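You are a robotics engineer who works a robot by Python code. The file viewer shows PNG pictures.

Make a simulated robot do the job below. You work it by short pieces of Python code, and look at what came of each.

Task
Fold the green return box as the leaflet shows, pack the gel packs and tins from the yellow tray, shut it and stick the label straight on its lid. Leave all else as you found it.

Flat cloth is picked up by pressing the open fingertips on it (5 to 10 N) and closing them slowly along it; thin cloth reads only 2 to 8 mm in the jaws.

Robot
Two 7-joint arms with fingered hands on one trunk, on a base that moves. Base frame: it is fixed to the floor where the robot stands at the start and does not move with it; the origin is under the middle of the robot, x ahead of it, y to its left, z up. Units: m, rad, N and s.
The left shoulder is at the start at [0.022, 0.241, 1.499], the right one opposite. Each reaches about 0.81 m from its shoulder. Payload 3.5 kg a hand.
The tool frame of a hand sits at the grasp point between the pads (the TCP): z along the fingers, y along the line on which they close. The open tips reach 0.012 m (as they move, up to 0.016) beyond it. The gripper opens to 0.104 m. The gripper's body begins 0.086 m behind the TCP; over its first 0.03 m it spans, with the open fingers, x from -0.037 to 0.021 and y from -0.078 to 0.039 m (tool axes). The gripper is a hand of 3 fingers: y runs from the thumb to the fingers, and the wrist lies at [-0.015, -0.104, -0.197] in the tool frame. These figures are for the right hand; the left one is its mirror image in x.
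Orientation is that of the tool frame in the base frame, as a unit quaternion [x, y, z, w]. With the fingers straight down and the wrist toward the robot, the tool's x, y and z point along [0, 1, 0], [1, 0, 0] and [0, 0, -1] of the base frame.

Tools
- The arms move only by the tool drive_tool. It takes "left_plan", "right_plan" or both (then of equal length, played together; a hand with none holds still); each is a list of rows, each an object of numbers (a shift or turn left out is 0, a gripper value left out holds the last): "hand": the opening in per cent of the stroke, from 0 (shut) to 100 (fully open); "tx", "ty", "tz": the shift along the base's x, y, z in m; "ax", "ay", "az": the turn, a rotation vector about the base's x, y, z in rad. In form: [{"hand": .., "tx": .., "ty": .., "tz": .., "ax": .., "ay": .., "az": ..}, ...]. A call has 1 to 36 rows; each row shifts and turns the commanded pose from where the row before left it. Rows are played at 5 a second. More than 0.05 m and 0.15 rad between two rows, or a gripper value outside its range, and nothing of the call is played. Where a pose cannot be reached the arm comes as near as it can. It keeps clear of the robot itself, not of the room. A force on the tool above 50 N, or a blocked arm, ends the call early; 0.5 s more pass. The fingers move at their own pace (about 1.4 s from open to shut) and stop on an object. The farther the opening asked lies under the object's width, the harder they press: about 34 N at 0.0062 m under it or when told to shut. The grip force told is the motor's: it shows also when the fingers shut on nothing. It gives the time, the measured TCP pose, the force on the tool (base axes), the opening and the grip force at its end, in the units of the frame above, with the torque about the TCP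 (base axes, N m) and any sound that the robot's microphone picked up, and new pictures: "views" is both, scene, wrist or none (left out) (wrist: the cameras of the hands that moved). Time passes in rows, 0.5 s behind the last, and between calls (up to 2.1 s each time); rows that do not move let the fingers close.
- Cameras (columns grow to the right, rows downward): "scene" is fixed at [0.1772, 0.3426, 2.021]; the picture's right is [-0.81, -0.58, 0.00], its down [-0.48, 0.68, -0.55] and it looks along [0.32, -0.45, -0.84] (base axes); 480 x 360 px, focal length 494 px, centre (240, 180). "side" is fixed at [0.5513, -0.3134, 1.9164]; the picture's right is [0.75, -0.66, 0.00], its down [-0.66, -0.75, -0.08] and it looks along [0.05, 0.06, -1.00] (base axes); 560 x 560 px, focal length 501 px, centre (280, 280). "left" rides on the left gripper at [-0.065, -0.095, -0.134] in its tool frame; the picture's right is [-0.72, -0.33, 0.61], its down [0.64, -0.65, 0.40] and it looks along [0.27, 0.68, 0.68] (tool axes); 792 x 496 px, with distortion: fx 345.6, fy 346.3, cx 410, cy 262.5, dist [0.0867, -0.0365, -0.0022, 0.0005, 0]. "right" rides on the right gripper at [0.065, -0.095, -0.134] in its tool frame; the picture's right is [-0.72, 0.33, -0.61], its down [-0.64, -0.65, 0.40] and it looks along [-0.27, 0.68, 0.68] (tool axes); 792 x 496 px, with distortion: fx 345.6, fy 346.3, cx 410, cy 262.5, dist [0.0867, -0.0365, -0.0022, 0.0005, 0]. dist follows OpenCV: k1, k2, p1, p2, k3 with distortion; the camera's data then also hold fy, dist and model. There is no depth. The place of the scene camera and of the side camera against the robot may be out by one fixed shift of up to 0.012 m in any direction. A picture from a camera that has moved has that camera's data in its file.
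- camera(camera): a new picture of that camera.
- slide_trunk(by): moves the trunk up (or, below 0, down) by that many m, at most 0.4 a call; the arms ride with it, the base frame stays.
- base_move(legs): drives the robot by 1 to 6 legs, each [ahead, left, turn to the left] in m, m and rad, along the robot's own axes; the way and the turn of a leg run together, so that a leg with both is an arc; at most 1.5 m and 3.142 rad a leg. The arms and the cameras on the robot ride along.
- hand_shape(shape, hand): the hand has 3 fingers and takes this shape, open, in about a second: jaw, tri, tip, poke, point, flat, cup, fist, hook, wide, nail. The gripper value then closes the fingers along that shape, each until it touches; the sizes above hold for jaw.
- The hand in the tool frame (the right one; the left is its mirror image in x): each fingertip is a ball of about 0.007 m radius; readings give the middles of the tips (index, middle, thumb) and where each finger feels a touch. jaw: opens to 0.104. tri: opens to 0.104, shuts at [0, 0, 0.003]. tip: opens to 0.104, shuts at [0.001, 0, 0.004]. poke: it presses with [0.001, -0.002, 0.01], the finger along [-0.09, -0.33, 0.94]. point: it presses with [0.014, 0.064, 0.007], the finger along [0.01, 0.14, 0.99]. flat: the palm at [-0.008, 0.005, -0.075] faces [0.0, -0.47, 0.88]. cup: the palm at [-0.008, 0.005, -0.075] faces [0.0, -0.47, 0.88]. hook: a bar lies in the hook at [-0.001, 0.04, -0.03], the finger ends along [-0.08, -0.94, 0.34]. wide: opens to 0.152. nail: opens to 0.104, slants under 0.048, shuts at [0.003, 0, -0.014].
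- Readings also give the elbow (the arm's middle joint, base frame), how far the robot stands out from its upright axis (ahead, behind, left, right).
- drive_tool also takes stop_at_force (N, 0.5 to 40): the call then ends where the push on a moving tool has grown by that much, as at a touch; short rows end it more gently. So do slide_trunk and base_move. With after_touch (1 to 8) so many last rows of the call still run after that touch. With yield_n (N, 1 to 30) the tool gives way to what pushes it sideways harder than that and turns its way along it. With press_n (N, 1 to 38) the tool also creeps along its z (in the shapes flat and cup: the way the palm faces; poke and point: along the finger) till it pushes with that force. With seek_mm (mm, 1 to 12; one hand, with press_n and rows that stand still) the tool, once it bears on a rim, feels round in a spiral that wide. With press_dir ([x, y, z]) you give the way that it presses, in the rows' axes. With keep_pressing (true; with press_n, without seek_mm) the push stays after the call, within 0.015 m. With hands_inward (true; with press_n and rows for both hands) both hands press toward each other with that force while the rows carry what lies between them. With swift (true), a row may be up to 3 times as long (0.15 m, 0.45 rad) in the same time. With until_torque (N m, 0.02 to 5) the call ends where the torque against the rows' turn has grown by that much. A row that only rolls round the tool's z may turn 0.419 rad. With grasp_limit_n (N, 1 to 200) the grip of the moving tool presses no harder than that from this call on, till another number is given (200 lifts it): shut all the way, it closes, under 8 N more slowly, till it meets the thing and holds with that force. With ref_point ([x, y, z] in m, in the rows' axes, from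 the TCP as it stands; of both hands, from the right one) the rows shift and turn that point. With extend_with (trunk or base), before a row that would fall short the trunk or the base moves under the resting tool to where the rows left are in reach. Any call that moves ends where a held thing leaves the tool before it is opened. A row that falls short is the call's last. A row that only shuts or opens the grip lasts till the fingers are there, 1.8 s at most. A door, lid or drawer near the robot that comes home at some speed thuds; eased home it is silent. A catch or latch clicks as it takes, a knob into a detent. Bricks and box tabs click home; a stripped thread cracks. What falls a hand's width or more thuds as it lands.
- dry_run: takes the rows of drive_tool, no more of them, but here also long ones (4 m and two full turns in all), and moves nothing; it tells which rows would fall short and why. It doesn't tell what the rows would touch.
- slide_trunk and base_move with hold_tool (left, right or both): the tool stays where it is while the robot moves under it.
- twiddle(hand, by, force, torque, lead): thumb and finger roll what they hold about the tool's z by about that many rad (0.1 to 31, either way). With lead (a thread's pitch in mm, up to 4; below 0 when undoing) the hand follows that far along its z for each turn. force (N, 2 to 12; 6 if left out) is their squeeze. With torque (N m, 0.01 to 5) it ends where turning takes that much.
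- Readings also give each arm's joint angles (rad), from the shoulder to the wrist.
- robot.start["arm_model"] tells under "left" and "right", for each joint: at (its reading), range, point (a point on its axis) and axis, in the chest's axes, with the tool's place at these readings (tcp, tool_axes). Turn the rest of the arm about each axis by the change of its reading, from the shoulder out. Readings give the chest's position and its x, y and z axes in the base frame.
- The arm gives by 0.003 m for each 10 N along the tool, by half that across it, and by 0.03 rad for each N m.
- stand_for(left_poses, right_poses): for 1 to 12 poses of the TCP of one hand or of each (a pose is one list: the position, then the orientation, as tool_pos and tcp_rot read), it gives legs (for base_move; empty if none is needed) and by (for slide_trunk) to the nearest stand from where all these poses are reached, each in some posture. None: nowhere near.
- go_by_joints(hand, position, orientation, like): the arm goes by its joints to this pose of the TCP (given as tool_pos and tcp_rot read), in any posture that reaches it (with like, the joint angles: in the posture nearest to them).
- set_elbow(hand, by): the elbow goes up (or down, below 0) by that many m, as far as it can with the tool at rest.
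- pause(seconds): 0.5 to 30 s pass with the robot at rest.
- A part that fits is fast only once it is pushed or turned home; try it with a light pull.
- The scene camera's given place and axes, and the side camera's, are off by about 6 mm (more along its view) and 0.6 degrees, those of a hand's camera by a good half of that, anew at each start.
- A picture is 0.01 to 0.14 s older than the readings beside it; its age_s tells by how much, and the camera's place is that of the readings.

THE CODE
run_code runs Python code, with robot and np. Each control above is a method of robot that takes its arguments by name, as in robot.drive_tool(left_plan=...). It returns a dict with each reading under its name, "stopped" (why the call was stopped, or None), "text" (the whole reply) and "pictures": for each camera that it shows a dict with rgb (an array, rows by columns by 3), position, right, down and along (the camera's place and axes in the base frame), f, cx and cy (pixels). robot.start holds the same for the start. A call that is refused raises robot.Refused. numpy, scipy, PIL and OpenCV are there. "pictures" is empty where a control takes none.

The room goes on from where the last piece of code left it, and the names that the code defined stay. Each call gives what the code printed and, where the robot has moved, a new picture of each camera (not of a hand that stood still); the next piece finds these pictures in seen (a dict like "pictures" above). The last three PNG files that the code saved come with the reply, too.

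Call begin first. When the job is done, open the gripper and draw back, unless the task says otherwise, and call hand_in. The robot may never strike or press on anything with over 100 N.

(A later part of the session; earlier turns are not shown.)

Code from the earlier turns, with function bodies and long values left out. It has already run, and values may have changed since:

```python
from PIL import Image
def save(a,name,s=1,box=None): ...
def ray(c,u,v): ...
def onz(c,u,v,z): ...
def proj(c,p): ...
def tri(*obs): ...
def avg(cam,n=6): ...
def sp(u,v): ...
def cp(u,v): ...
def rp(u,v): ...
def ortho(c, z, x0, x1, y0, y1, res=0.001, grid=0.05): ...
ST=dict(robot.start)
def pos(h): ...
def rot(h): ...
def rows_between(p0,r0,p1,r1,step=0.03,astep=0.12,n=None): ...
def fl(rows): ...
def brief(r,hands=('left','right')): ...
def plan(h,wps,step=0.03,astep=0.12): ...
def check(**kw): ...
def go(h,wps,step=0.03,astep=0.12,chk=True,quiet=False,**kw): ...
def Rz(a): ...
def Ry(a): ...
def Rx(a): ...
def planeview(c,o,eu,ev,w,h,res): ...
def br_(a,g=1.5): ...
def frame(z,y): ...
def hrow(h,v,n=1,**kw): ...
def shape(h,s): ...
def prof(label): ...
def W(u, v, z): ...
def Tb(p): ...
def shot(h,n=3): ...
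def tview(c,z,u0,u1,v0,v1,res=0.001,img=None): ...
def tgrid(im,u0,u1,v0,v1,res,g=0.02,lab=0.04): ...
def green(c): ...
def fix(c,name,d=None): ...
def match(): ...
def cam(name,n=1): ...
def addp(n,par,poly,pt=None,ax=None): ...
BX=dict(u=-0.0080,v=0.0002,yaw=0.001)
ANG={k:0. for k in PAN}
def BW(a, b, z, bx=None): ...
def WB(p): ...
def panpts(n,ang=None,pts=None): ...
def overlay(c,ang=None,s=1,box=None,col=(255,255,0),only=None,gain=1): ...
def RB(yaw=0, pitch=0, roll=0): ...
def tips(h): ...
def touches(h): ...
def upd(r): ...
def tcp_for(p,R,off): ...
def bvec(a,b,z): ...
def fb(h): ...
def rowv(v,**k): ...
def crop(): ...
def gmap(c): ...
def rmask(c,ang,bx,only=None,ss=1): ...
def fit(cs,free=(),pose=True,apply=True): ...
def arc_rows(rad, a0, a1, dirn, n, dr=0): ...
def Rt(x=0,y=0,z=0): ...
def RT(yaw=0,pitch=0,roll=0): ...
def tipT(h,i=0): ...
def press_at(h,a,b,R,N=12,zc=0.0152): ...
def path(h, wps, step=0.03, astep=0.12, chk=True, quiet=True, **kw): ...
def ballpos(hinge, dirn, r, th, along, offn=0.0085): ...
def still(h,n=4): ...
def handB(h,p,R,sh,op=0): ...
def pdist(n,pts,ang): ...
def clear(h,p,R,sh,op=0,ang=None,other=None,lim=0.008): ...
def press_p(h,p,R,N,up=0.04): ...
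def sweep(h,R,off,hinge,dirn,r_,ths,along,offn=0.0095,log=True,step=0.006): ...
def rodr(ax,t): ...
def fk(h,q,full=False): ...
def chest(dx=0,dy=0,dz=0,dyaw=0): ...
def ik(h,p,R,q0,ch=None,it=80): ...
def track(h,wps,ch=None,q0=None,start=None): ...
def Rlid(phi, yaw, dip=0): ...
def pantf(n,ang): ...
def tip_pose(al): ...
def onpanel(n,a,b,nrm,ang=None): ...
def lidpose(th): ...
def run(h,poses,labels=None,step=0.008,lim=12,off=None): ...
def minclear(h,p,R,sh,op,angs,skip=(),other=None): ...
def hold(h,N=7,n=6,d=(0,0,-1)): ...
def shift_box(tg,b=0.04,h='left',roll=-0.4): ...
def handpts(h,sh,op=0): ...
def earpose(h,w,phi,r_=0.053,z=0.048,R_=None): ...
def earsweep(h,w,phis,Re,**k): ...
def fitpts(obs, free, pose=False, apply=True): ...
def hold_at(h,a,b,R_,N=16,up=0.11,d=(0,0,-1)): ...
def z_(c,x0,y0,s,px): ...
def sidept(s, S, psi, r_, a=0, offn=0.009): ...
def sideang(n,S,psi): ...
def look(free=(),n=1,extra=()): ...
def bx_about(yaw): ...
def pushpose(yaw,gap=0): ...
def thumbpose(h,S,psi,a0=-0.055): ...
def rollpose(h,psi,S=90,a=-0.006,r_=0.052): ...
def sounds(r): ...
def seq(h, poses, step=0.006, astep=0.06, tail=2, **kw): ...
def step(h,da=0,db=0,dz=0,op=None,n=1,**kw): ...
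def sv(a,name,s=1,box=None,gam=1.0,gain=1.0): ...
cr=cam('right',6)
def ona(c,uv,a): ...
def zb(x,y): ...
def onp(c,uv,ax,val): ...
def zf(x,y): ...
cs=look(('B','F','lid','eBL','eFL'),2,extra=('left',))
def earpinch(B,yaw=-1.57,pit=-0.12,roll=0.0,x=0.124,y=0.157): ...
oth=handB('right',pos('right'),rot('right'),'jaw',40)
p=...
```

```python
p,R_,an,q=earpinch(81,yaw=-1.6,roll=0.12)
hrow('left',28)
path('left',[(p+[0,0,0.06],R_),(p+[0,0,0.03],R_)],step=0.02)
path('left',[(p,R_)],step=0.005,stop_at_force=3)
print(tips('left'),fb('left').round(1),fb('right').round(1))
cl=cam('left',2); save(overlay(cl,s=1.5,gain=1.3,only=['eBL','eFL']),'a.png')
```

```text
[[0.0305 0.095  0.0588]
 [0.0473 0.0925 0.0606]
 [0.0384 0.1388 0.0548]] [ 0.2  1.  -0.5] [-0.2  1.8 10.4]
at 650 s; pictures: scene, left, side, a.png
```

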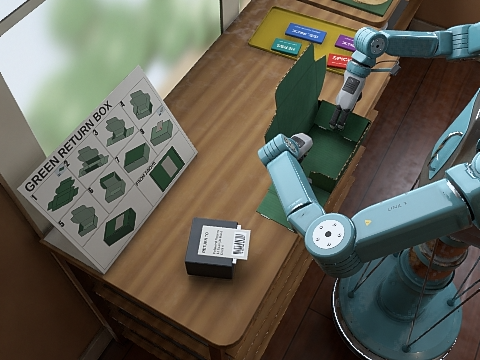

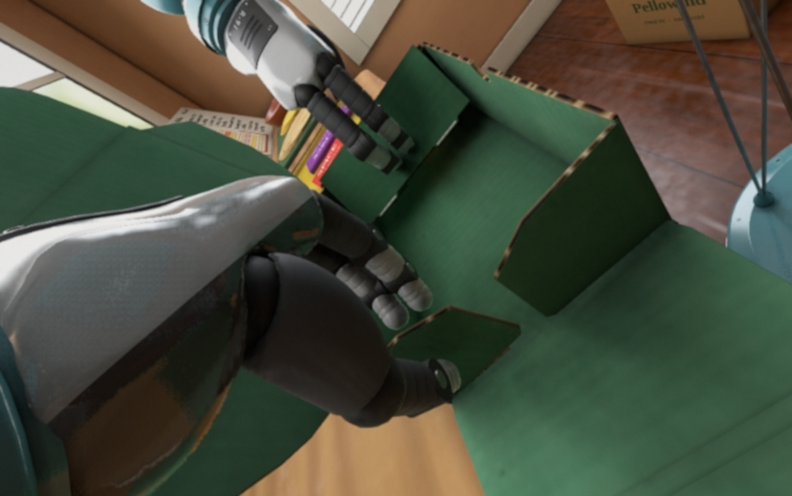

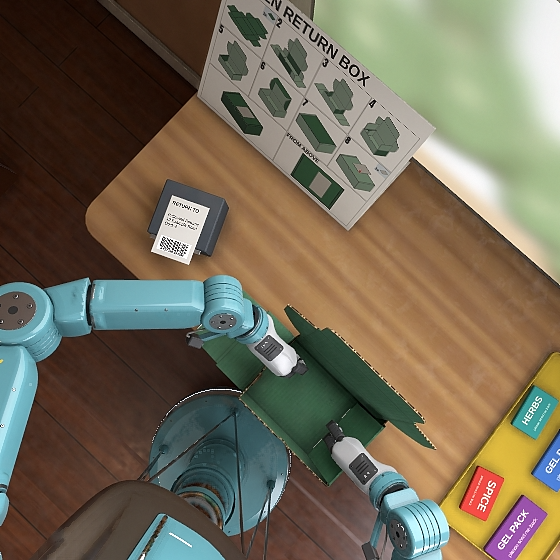

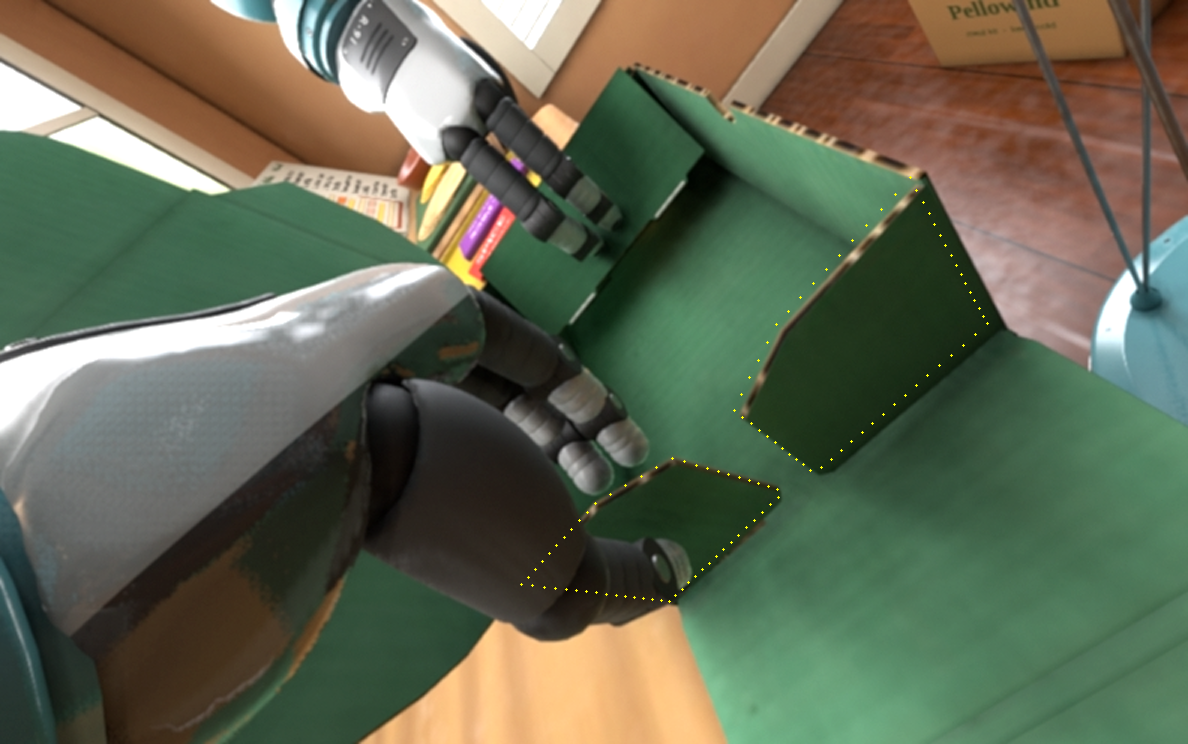

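```python
r=hrow('left',0,grasp_limit_n=25); print(ST['left_width'],ST['left_grasp_force'],fb('left').round(1),fb('right').round(1))
# unload right: back to psi 112, wall 89
pr,Rr,op=rollpose('right',112,S=89)
print(WB(pr),WB(pos('right')),op)
seq('right',[(pr,Rr,op)],step=0.004)
def swingB(h,deg,n=3,**kw):
    c=BW(0.074,0,0.0015); ax=bvec(0,-1,0)
    p,R_=pos(h),rot(h); w=[]
    for k in range(1,n+1):
        Q=Rt.from_rotvec(ax*np.radians(deg)*k/n); w.append((c+Q.apply(p-c),Q*R_,None))
    return seq(h,w,**kw)
swingB('left',5)
swingB('left',4)
cs=look(('B','lid'),2)
save(overlay(cs[0],s=3,box=(190,260,460,520)),'b.png')
```

```text
0.0001 25.1 [-0.2  0.3  0.1] [-0.1  1.1 10.5]
[-0.0096 -0.0942  0.0631] [-0.0105 -0.0901  0.0541] 48.29758583598783
F [0.4 0.4 0.4] other [-0.2 -0.3  0.1] w 0.0495 grip 0.1 touch [None, [-0.0154, 0.0303, 0.012], None]
[[-0.0157 -0.063   0.0589]
 [ 0.0018 -0.0645  0.0582]
 [-0.0133 -0.1284  0.049 ]]
Traceback (most recent call last):
  File "code91", line 12, in <module>
    swingB('left',5)
    ~~~~~~^^^^^^^^^^
  File "code91", line 10, in swingB
    Q=Rt.from_rotvec(ax*np.radians(deg)*k/n); w.append((c+Q.apply(p-c),Q*R_,None))
      ^^^^^^^^^^^^^^
AttributeError: 'function' object has no attribute 'from_rotvec'
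at 654 s; pictures: scene, right, left, side
```

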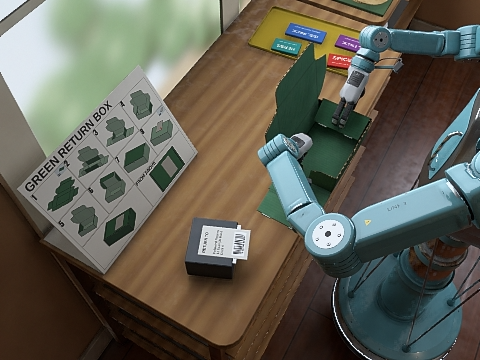

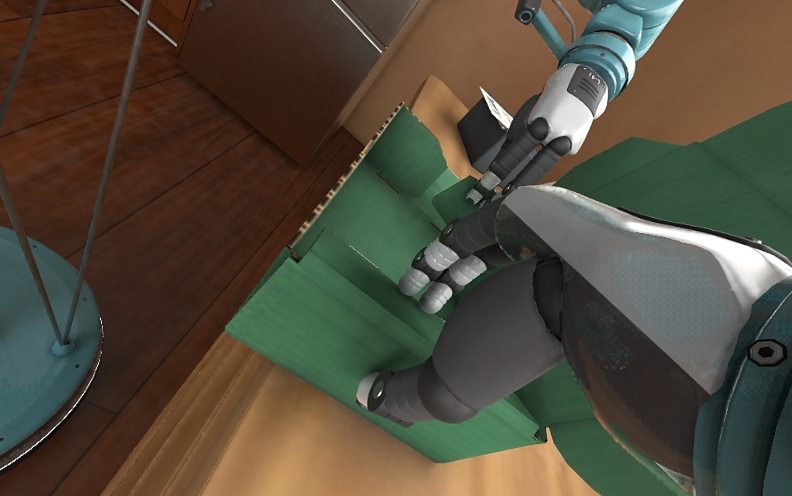

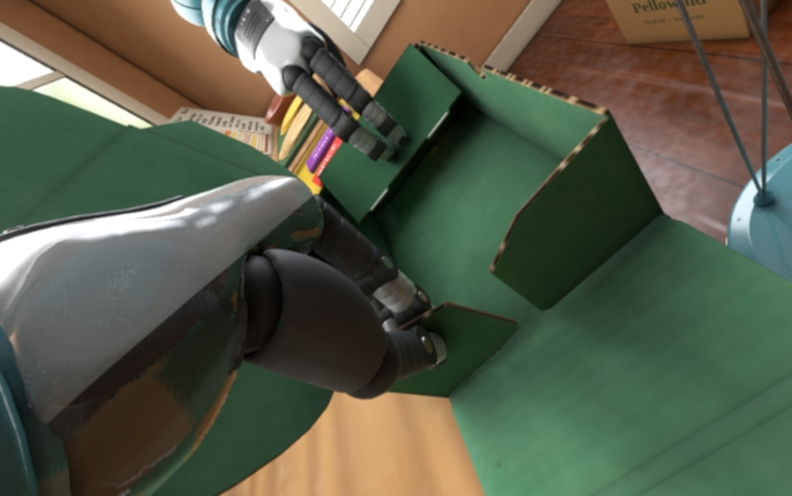

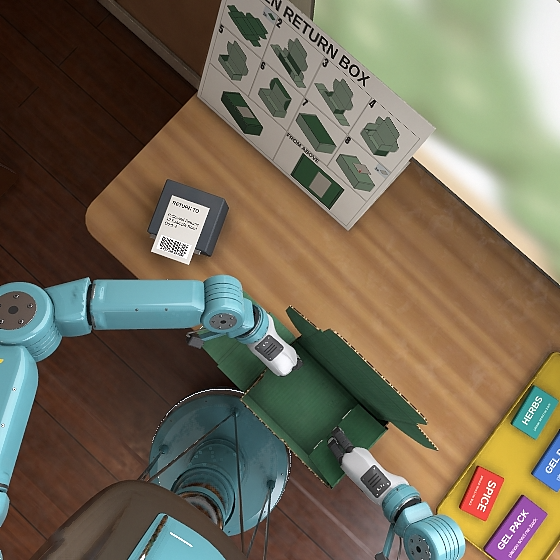

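```python
from scipy.spatial.transform import Rotation as ROT
ANG.update(TR=35,IR=83,SR=90)
cs=look(('B','lid'),1)
def swingB(h,deg,n=3,**kw):
    c=BW(0.074,0,0.0015); ax=bvec(0,-1,0)
    p,R_=pos(h),rot(h); w=[]
    for k in range(1,n+1):
        Q=ROT.from_rotvec(ax*np.radians(deg)*k/n); w.append((c+Q.apply(p-c),Q*R_,None))
    return seq(h,w,**kw)
swingB('left',5)
swingB('left',4)
cs=look(('B','lid'),2)
save(overlay(cs[0],s=3,box=(190,260,460,520)),'b.png')
cr=cam('right',3)
A=sv(cr['rgb'],None,8,(245,205,345,305),0.7,1.5); B_=sv(cr['rgb'],None,8,(480,365,580,465),0.7,1.5)
Image.fromarray(np.hstack([A,B_])).save('a.png')
```

```text
{'u': -0.1467, 'v': 0.0082, 'yaw': -0.0243} {'B': 80.2, 'lid': 0.3} -22263 -22263
F [-0.3 -0.   0.8] other [ 0.2 -0.2  0.7] w 0.0001 grip 25.0 touch [[-0.0059, -0.0012, 0.0041], [0.0115, -0.0003, 0.0028], [-0.0007, -0.0026, 0.0024]]
[[0.0267 0.1142 0.0536]
 [0.0422 0.1124 0.0571]
 [0.0329 0.1255 0.0547]]
F [-0.8 -0.2  2. ] other [-0.  -0.2  0.3] w 0.0001 grip 24.7 touch [[-0.0065, -0.0011, 0.0041], [0.0114, -0.0002, 0.0028], [-0.0005, -0.003, 0.0033]]
[[0.023  0.1139 0.0508]
 [0.0387 0.1115 0.0564]
 [0.0291 0.1251 0.0524]]
{'u': -0.1479, 'v': 0.0038, 'yaw': -0.0214} {'B': 85.5, 'lid': 4.3} -17329 -17329
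at 656 s; pictures: scene, left, side, b.png, a.png
```

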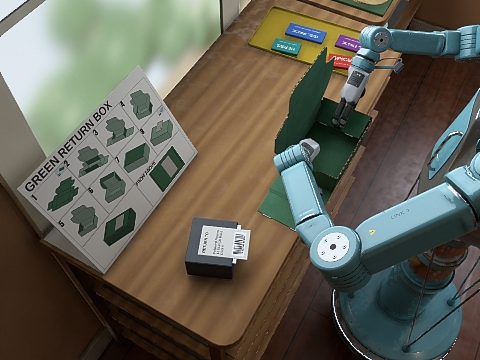

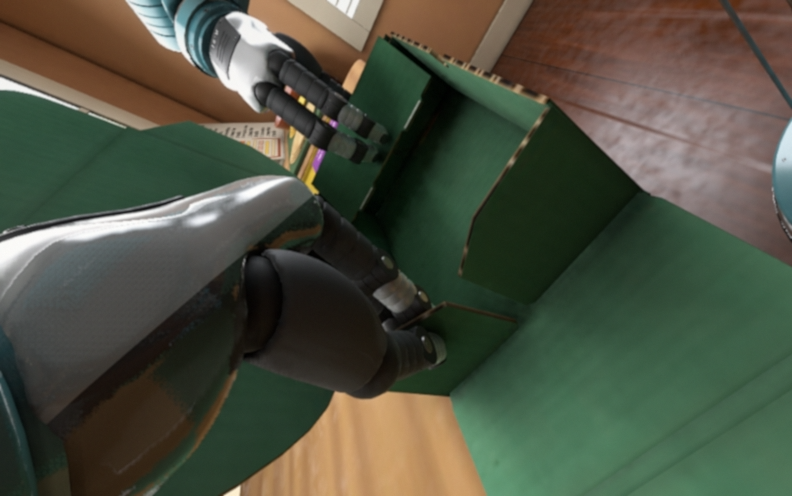

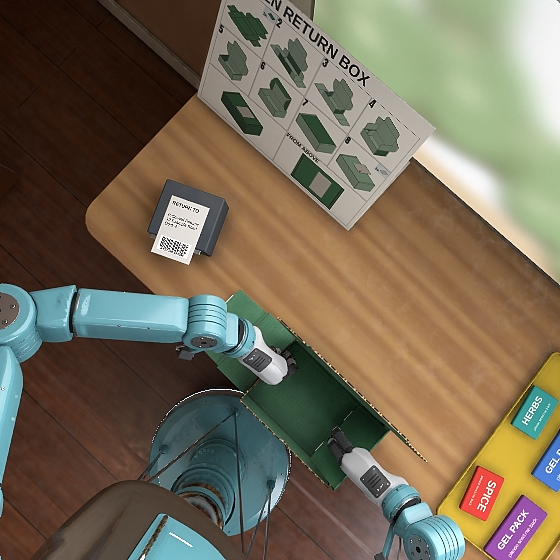

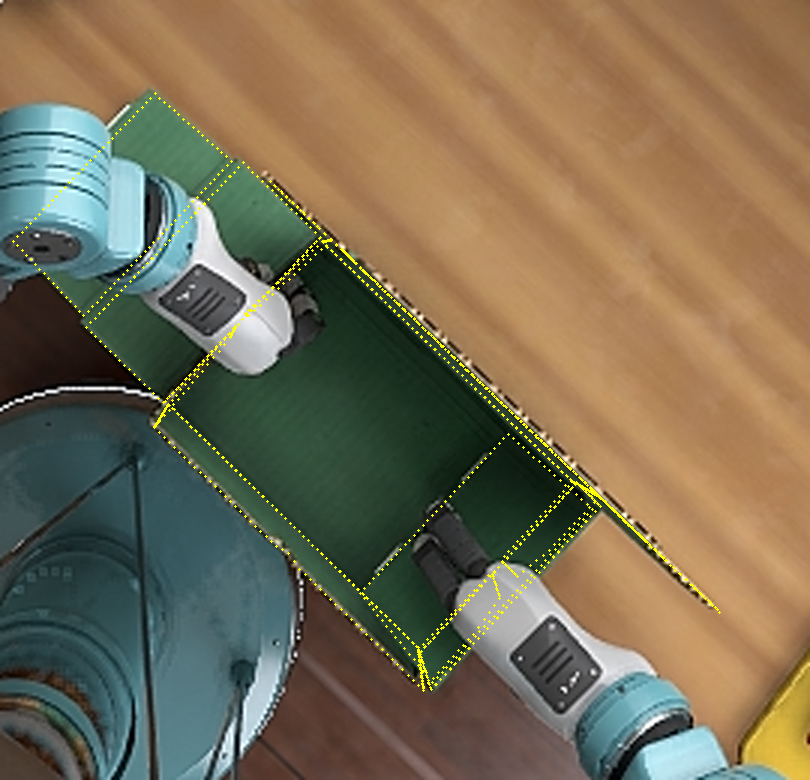

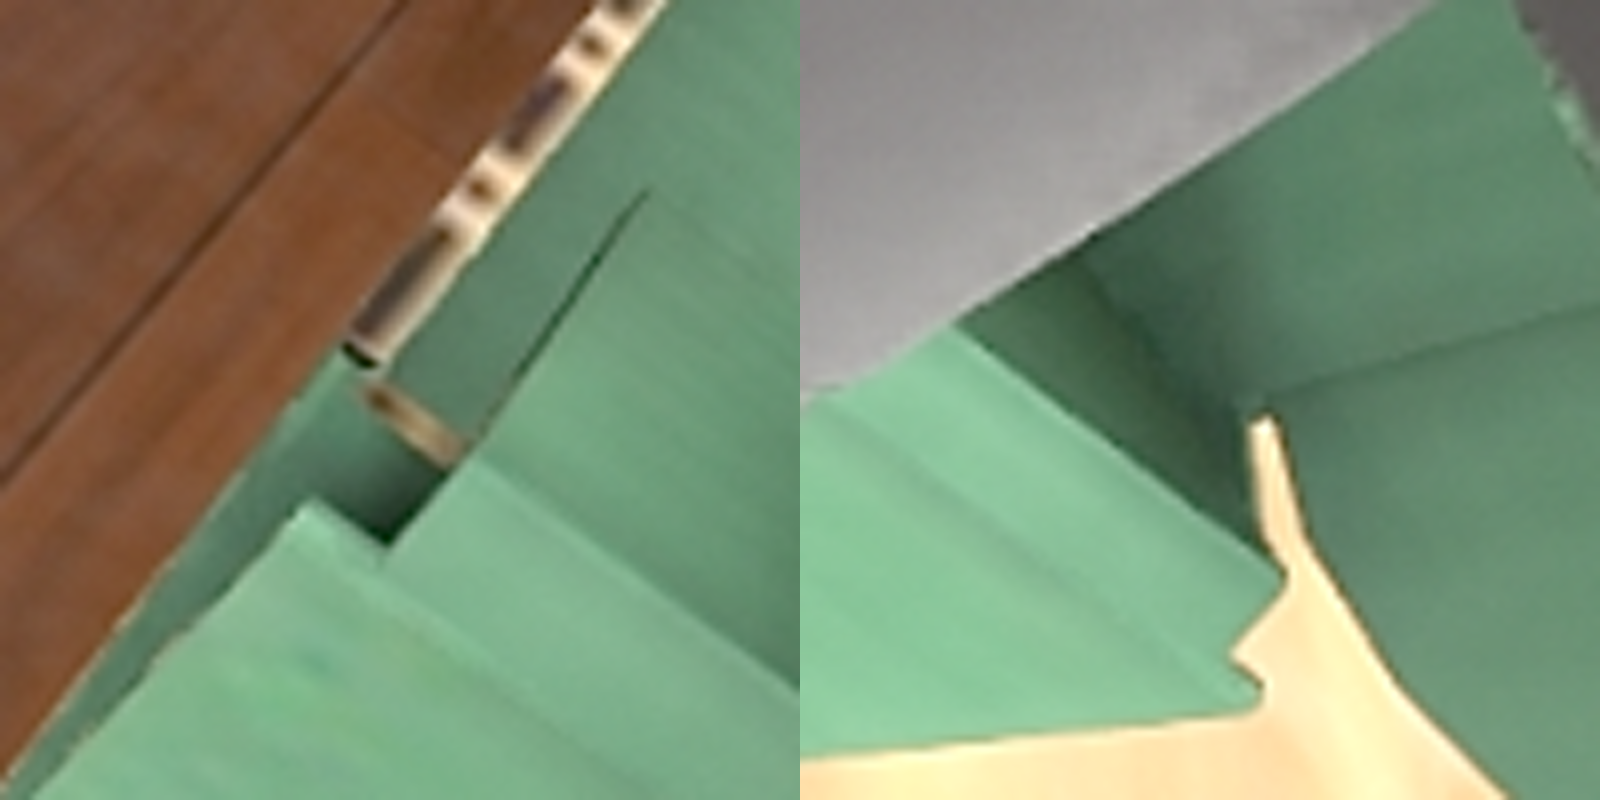

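```python
ANG.update(B=89.5,lid=0.3,SR=85); BX.update(u=-0.1467,v=0.0082)
cs=look(('SR','B'),2,extra=('right',))
save(overlay(cs[2],s=1.5,gain=1.2),'a.png')
print(tips('right'))
```

```text
{'u': -0.147, 'v': 0.0118, 'yaw': -0.0248} {'SR': 83.8, 'B': 88.7} -91787 -91787
[[-0.0151 -0.0659  0.0591]
 [ 0.0017 -0.0675  0.0591]
 [-0.0129 -0.1315  0.0501]]
at 656 s; pictures: a.png
```

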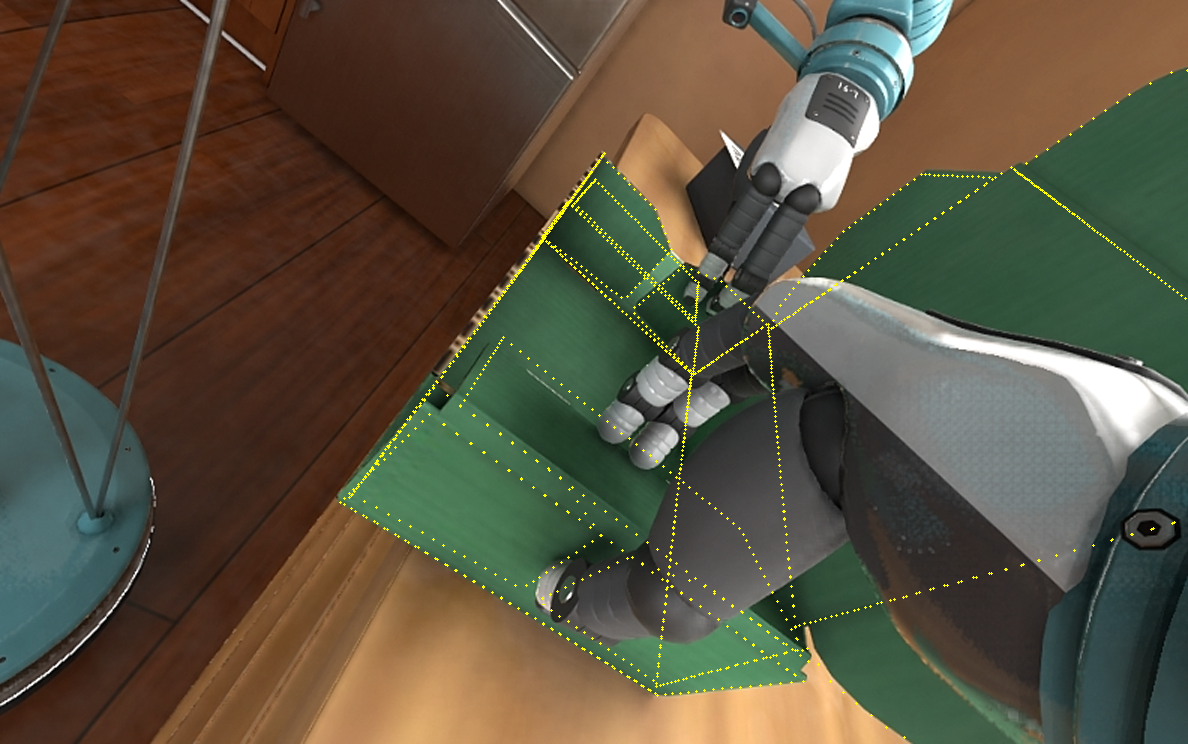

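```python
BX.update(u=-0.148,v=0.011)
def rollon(h,psis,lim=9,a=0.0,**kw):
    for f in psis:
        print('psi',f,end=' '); r=seq(h,[rollpose(h,f,a=a)],step=0.004,**kw)
        if np.linalg.norm(fb(h))>lim or r['stopped']: return False
    return True
rollon('right',(114,122,130,138,146))
cr=cam('right',3)
A=sv(cr['rgb'],None,8,(245,205,345,305),0.7,1.5); B_=sv(cr['rgb'],None,8,(480,365,580,465),0.7,1.5)
Image.fromarray(np.hstack([A,B_])).save('a.png')
```

```text
psi 114 F [-0.3 -1.  -0.6] other [0.3 0.9 1.5] w 0.0504 grip 0.0 touch [None, None, [0.0006, -0.0269, 0.0029]]
[[-0.0077 -0.0598  0.0629]
 [ 0.0092 -0.0614  0.0629]
 [-0.0058 -0.125   0.0544]]
psi 122 F [-0.4 -1.5  0.4] other [0.8 1.  0.4] w 0.0388 grip 1.1 touch [[0.0063, 0.0214, 0.008], None, [0.0004, -0.0205, 0.0035]]
[[-0.0077 -0.0693  0.0557]
 [ 0.0087 -0.0685  0.0557]
 [-0.0048 -0.1231  0.0526]]
psi 130 F [ 0.3 -0.1  0.6] other [0.4 1.  0.3] w 0.0448 grip 0.2 touch [[0.0056, 0.0253, 0.0083], [-0.0154, 0.0288, 0.0113], [0.0007, -0.0234, 0.0029]]
[[-0.0085 -0.0645  0.0484]
 [ 0.0082 -0.0633  0.0484]
 [-0.0049 -0.124   0.0486]]
psi 138 F [-0.2 -1.   1.6] other [0.4 0.9 0.2] w 0.035 grip 1.7 touch [[0.0056, 0.0182, 0.007], [-0.012, 0.0202, 0.0084], [0.0012, -0.0173, 0.0026]]
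[[-0.0089 -0.0741  0.0443]
 [ 0.0086 -0.0742  0.0446]
 [-0.0048 -0.1213  0.0464]]
psi 146 F [-0.2  0.2  1.3] other [0.3 0.9 0.3] w 0.0363 grip 0.1 touch [[0.006, 0.0193, 0.0066], None, None]
[[-0.0067 -0.0767  0.0357]
 [ 0.0104 -0.0754  0.0359]
 [-0.0038 -0.1249  0.0399]]
at 663 s; pictures: scene, right, side, a.png
```

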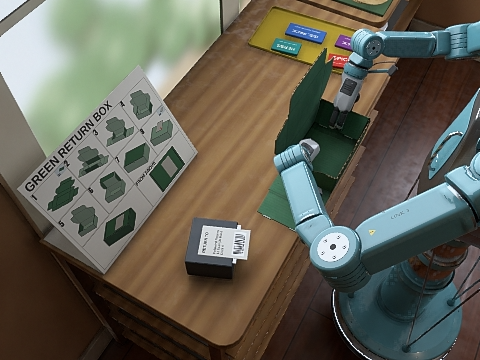

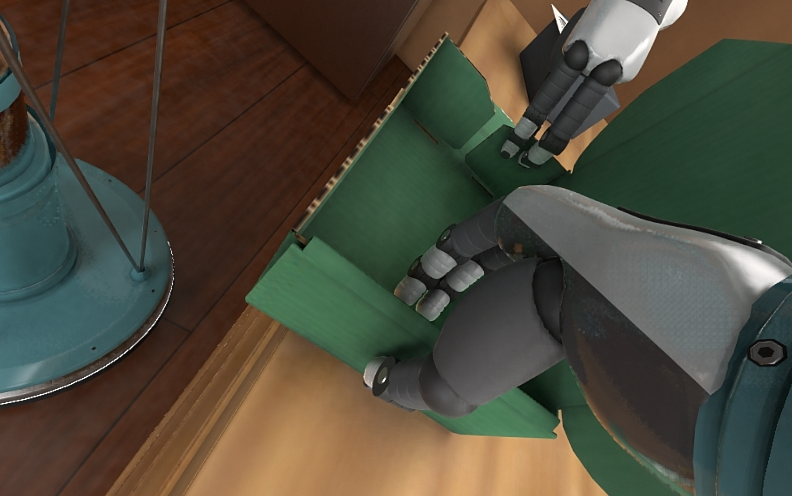

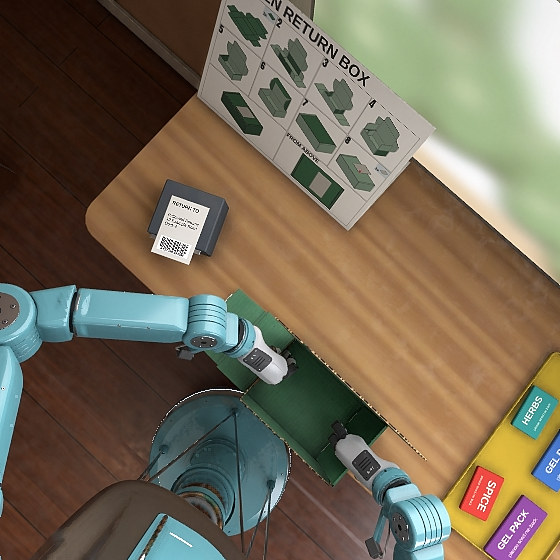

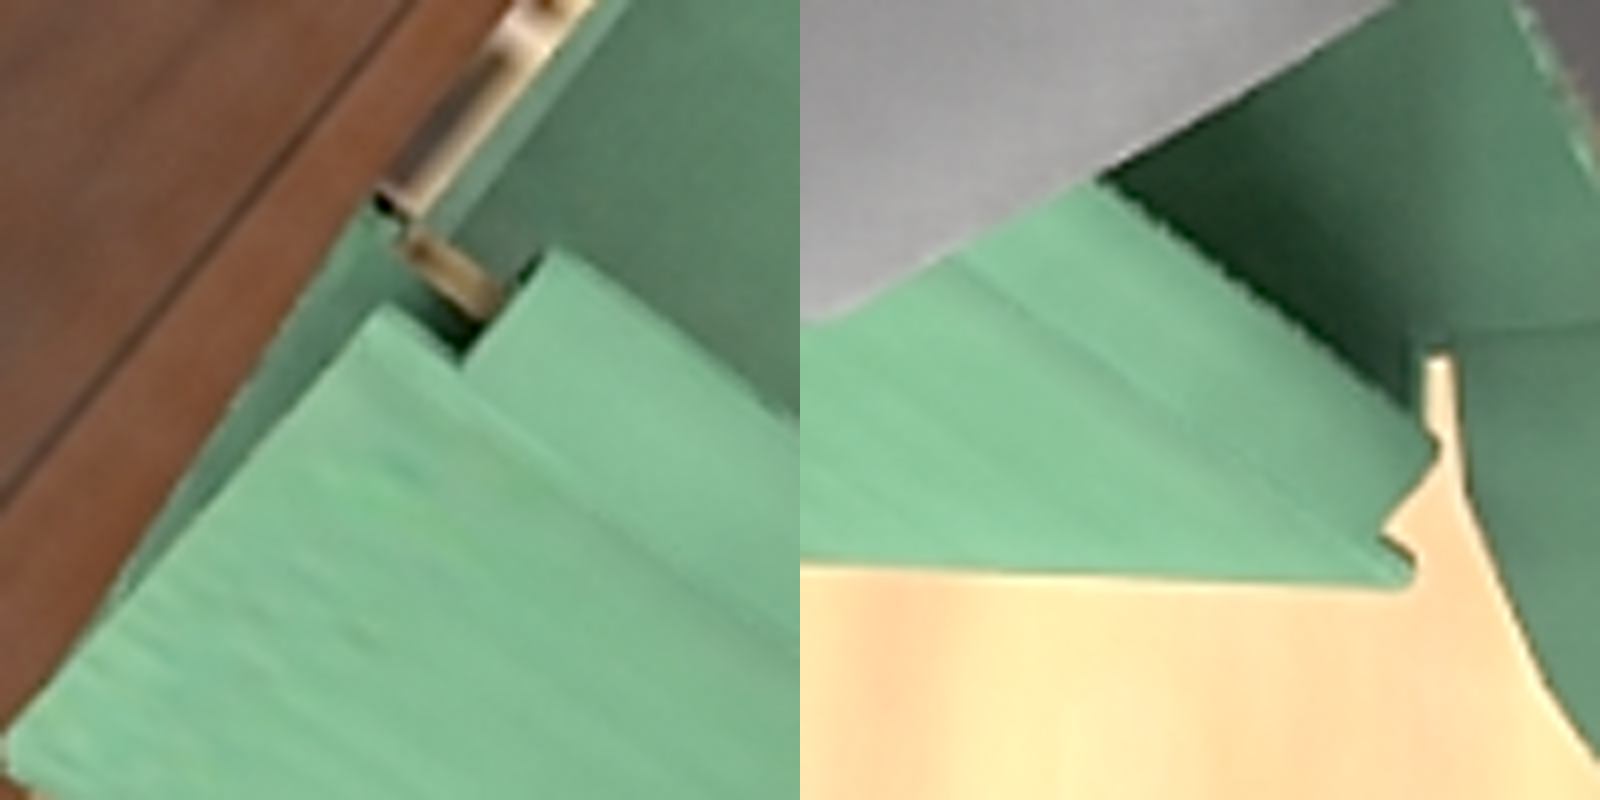

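```python
rollon('right',(155,164,173,180))
cl=cam('left',3); sv(cl['rgb'],'c.png',4,(280,0,560,270),0.6,2)
```

```text
psi 155 F [ 0.2 -0.7  0.7] other [0.3 0.7 0.1] w 0.0279 grip 7.2 touch [[0.0062, 0.0128, 0.0048], None, [0.0014, -0.011, 0.0007]]
[[-0.007  -0.0858  0.0321]
 [ 0.0093 -0.0843  0.032 ]
 [-0.0038 -0.1207  0.0368]]
psi 164 F [-0.1 -2.2  2.2] other [0.2 1.3 0.2] w 0.0212 grip 3.6 touch [[0.005, 0.0085, 0.0043], None, [-0.001, -0.0071, 0.0005]]
[[-0.009  -0.0929  0.0302]
 [ 0.0078 -0.091   0.0298]
 [-0.0043 -0.1185  0.0353]]
psi 173 F [-0.  -0.8  3.6] other [ 0.6  1.8 -0. ] w 0.0171 grip 2.9 touch [[0.0058, 0.0068, 0.004], None, [0.0006, -0.0046, -0.0009]]
[[-0.0086 -0.0957  0.0264]
 [ 0.0087 -0.0942  0.027 ]
 [-0.0038 -0.1185  0.0323]]
psi 180 F [0.3 1.8 3.8] other [ 0.1 -0.1 -0.2] w 0.011 grip 5.3 touch [[0.005, 0.0056, 0.0048], [-0.0106, 0.0064, 0.0047], [-0.0007, -0.004, 0.0004]]
[[-0.0074 -0.1012  0.0257]
 [ 0.0094 -0.1011  0.0252]
 [-0.0016 -0.122   0.0315]]
at 668 s; pictures: scene, right, side, c.png
```

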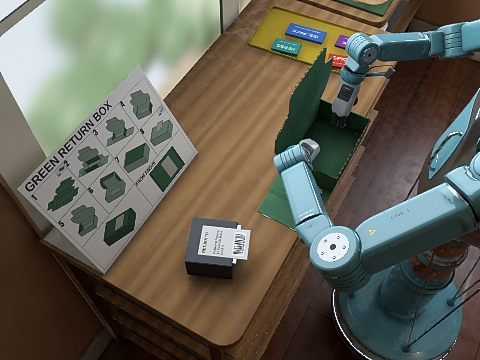

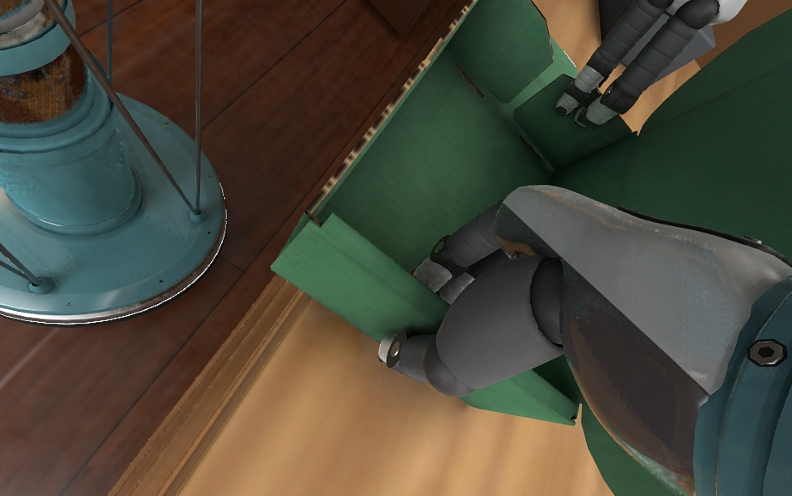

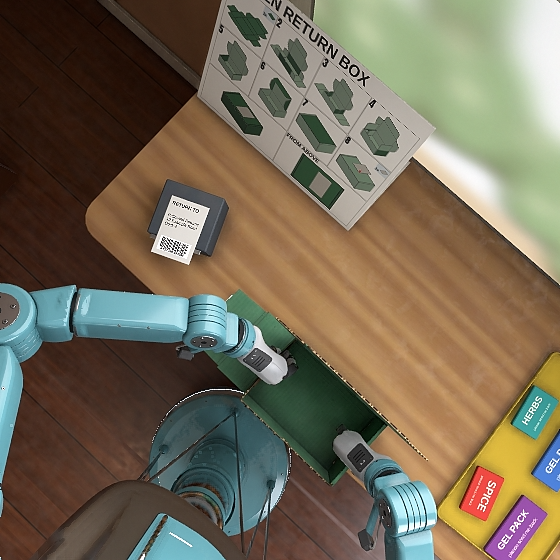

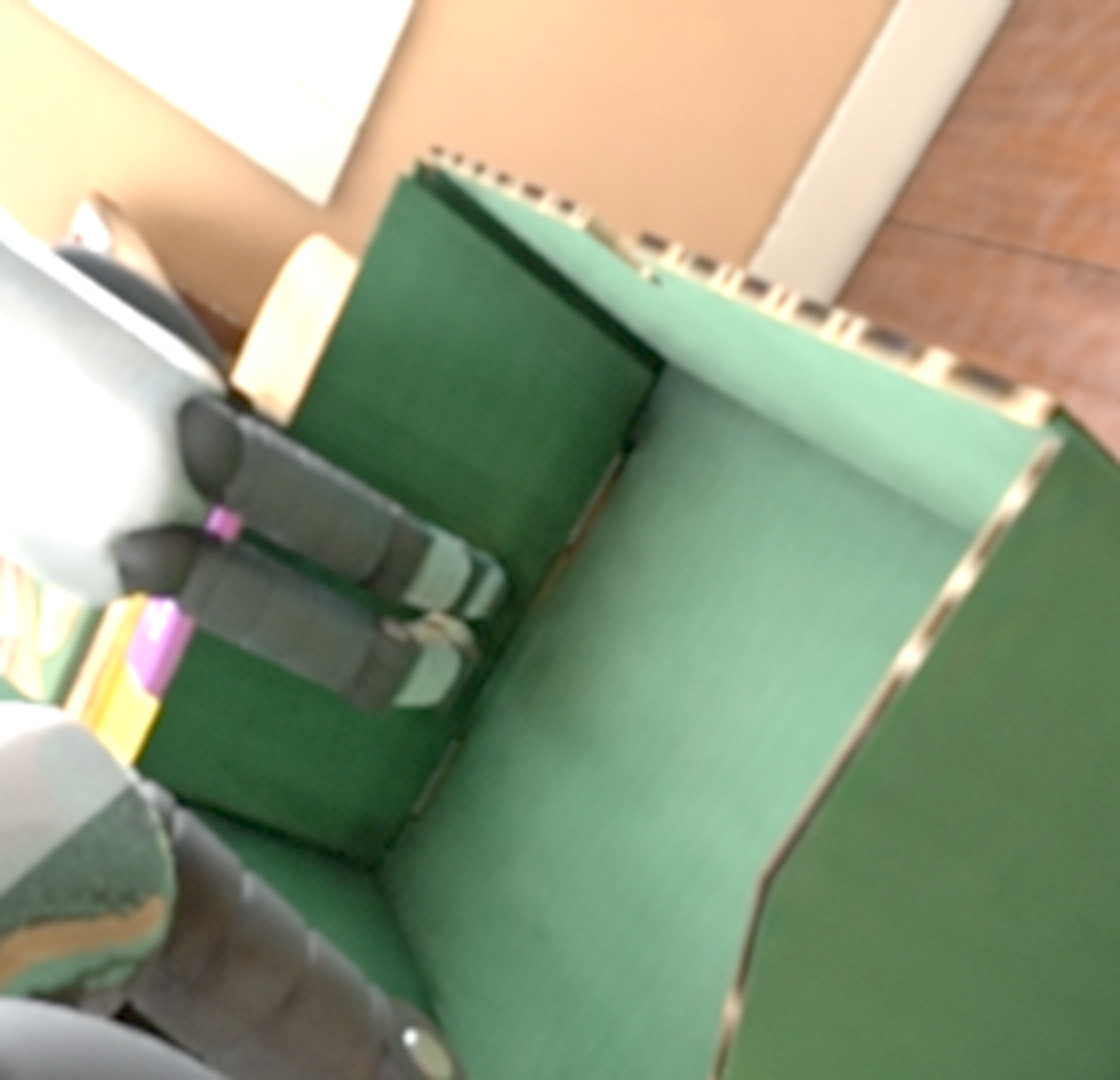

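```python
r=hrow('right',0,grasp_limit_n=18); print(sounds(r),ST['right_width'],ST['right_grasp_force'],fb('right').round(1),fb('left').round(1)); print(tips('right'))
print(r['text'][-600:])
cl=cam('left',3); sv(cl['rgb'],'c.png',4,(280,0,560,270),0.6,2)
```

```text
[] 0.0113 17.9 [0.4 1.3 2.5] [-0.5 -0.3  0.2]
[[-0.0075 -0.1036  0.0236]
 [ 0.009  -0.1022  0.0246]
 [-0.003  -0.1223  0.03  ]]
 0.0031], [-0.0111, 0.0121, 0.0017], [-0.0001, -0.0092, 0.0015]]
right_touch: [[0.0049, 0.0067, 0.0041], [-0.0105, 0.0074, 0.0044], [-0.0003, -0.0039, 0.001]]
right_joint angles: [0.613, 0.449, -0.836, 1.707, 0.955, -1.45, -0.663]
right_elbow: [0.3165, -0.8534, 1.1142]
right joints allow a turn about the tool's z of: [2.269, -2.618]
trunk travel left (down, up): [-0.436, 0.319]
robot x, y, heading: [0.0716, -0.5269, 0.105]
stands out: [0.464, 0.24, 0.512, 0.427]
chest position: [0.0901, -0.5268, 1.3407]
chest axes: [[0.9933, 0.107, -0.0447], [-0.1071, 0.9942, -0.0001], [0.0444, 0.0049, 0.999]]
at 669 s; pictures: scene, side, c.png
```

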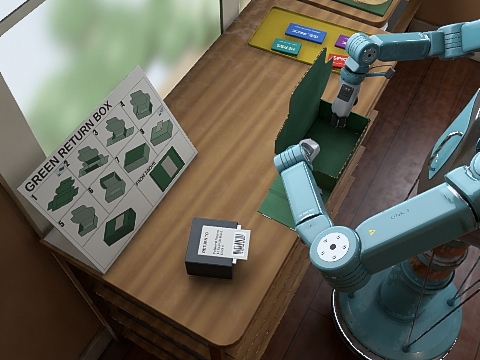

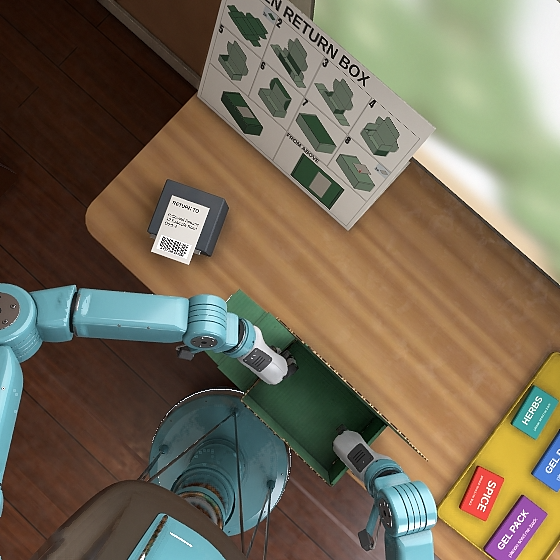

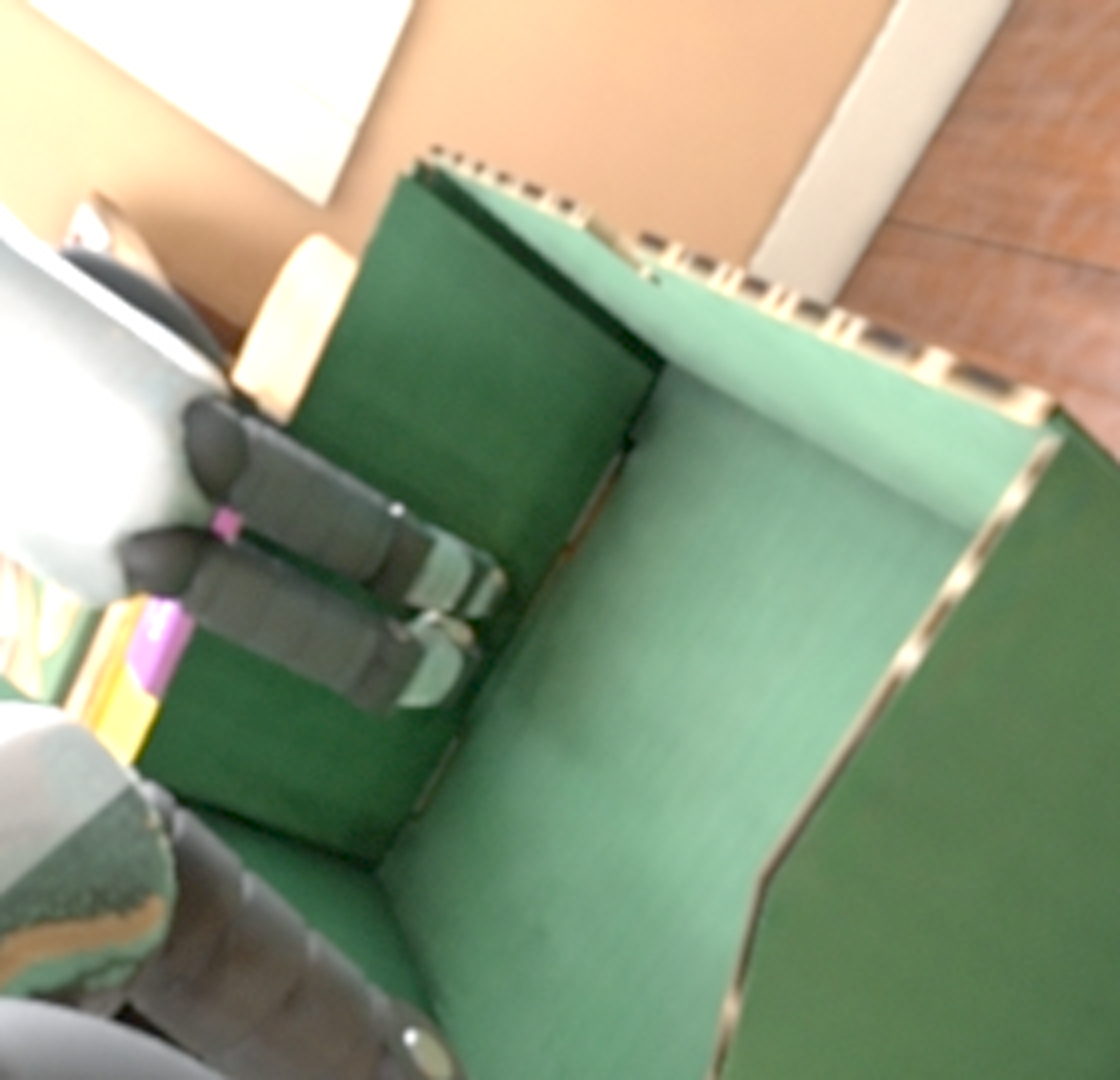

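```python
cr=cam('right',4)
A=sv(cr['rgb'],None,8,(265,180,365,280),0.7,1.5); B_=sv(cr['rgb'],None,8,(510,350,610,450),0.7,1.5)
Image.fromarray(np.hstack([A,B_])).save('a.png')
cl=cam('left',6); sv(cl['rgb'],'c.png',8,(360,80,470,230),0.6,2.5)
print(WB(cr['position']),WB(cl['position']))
```

```text
[-0.0753 -0.1705  0.189 ] [-0.0631  0.2203  0.1536]
at 669 s; pictures: a.png, c.png
```

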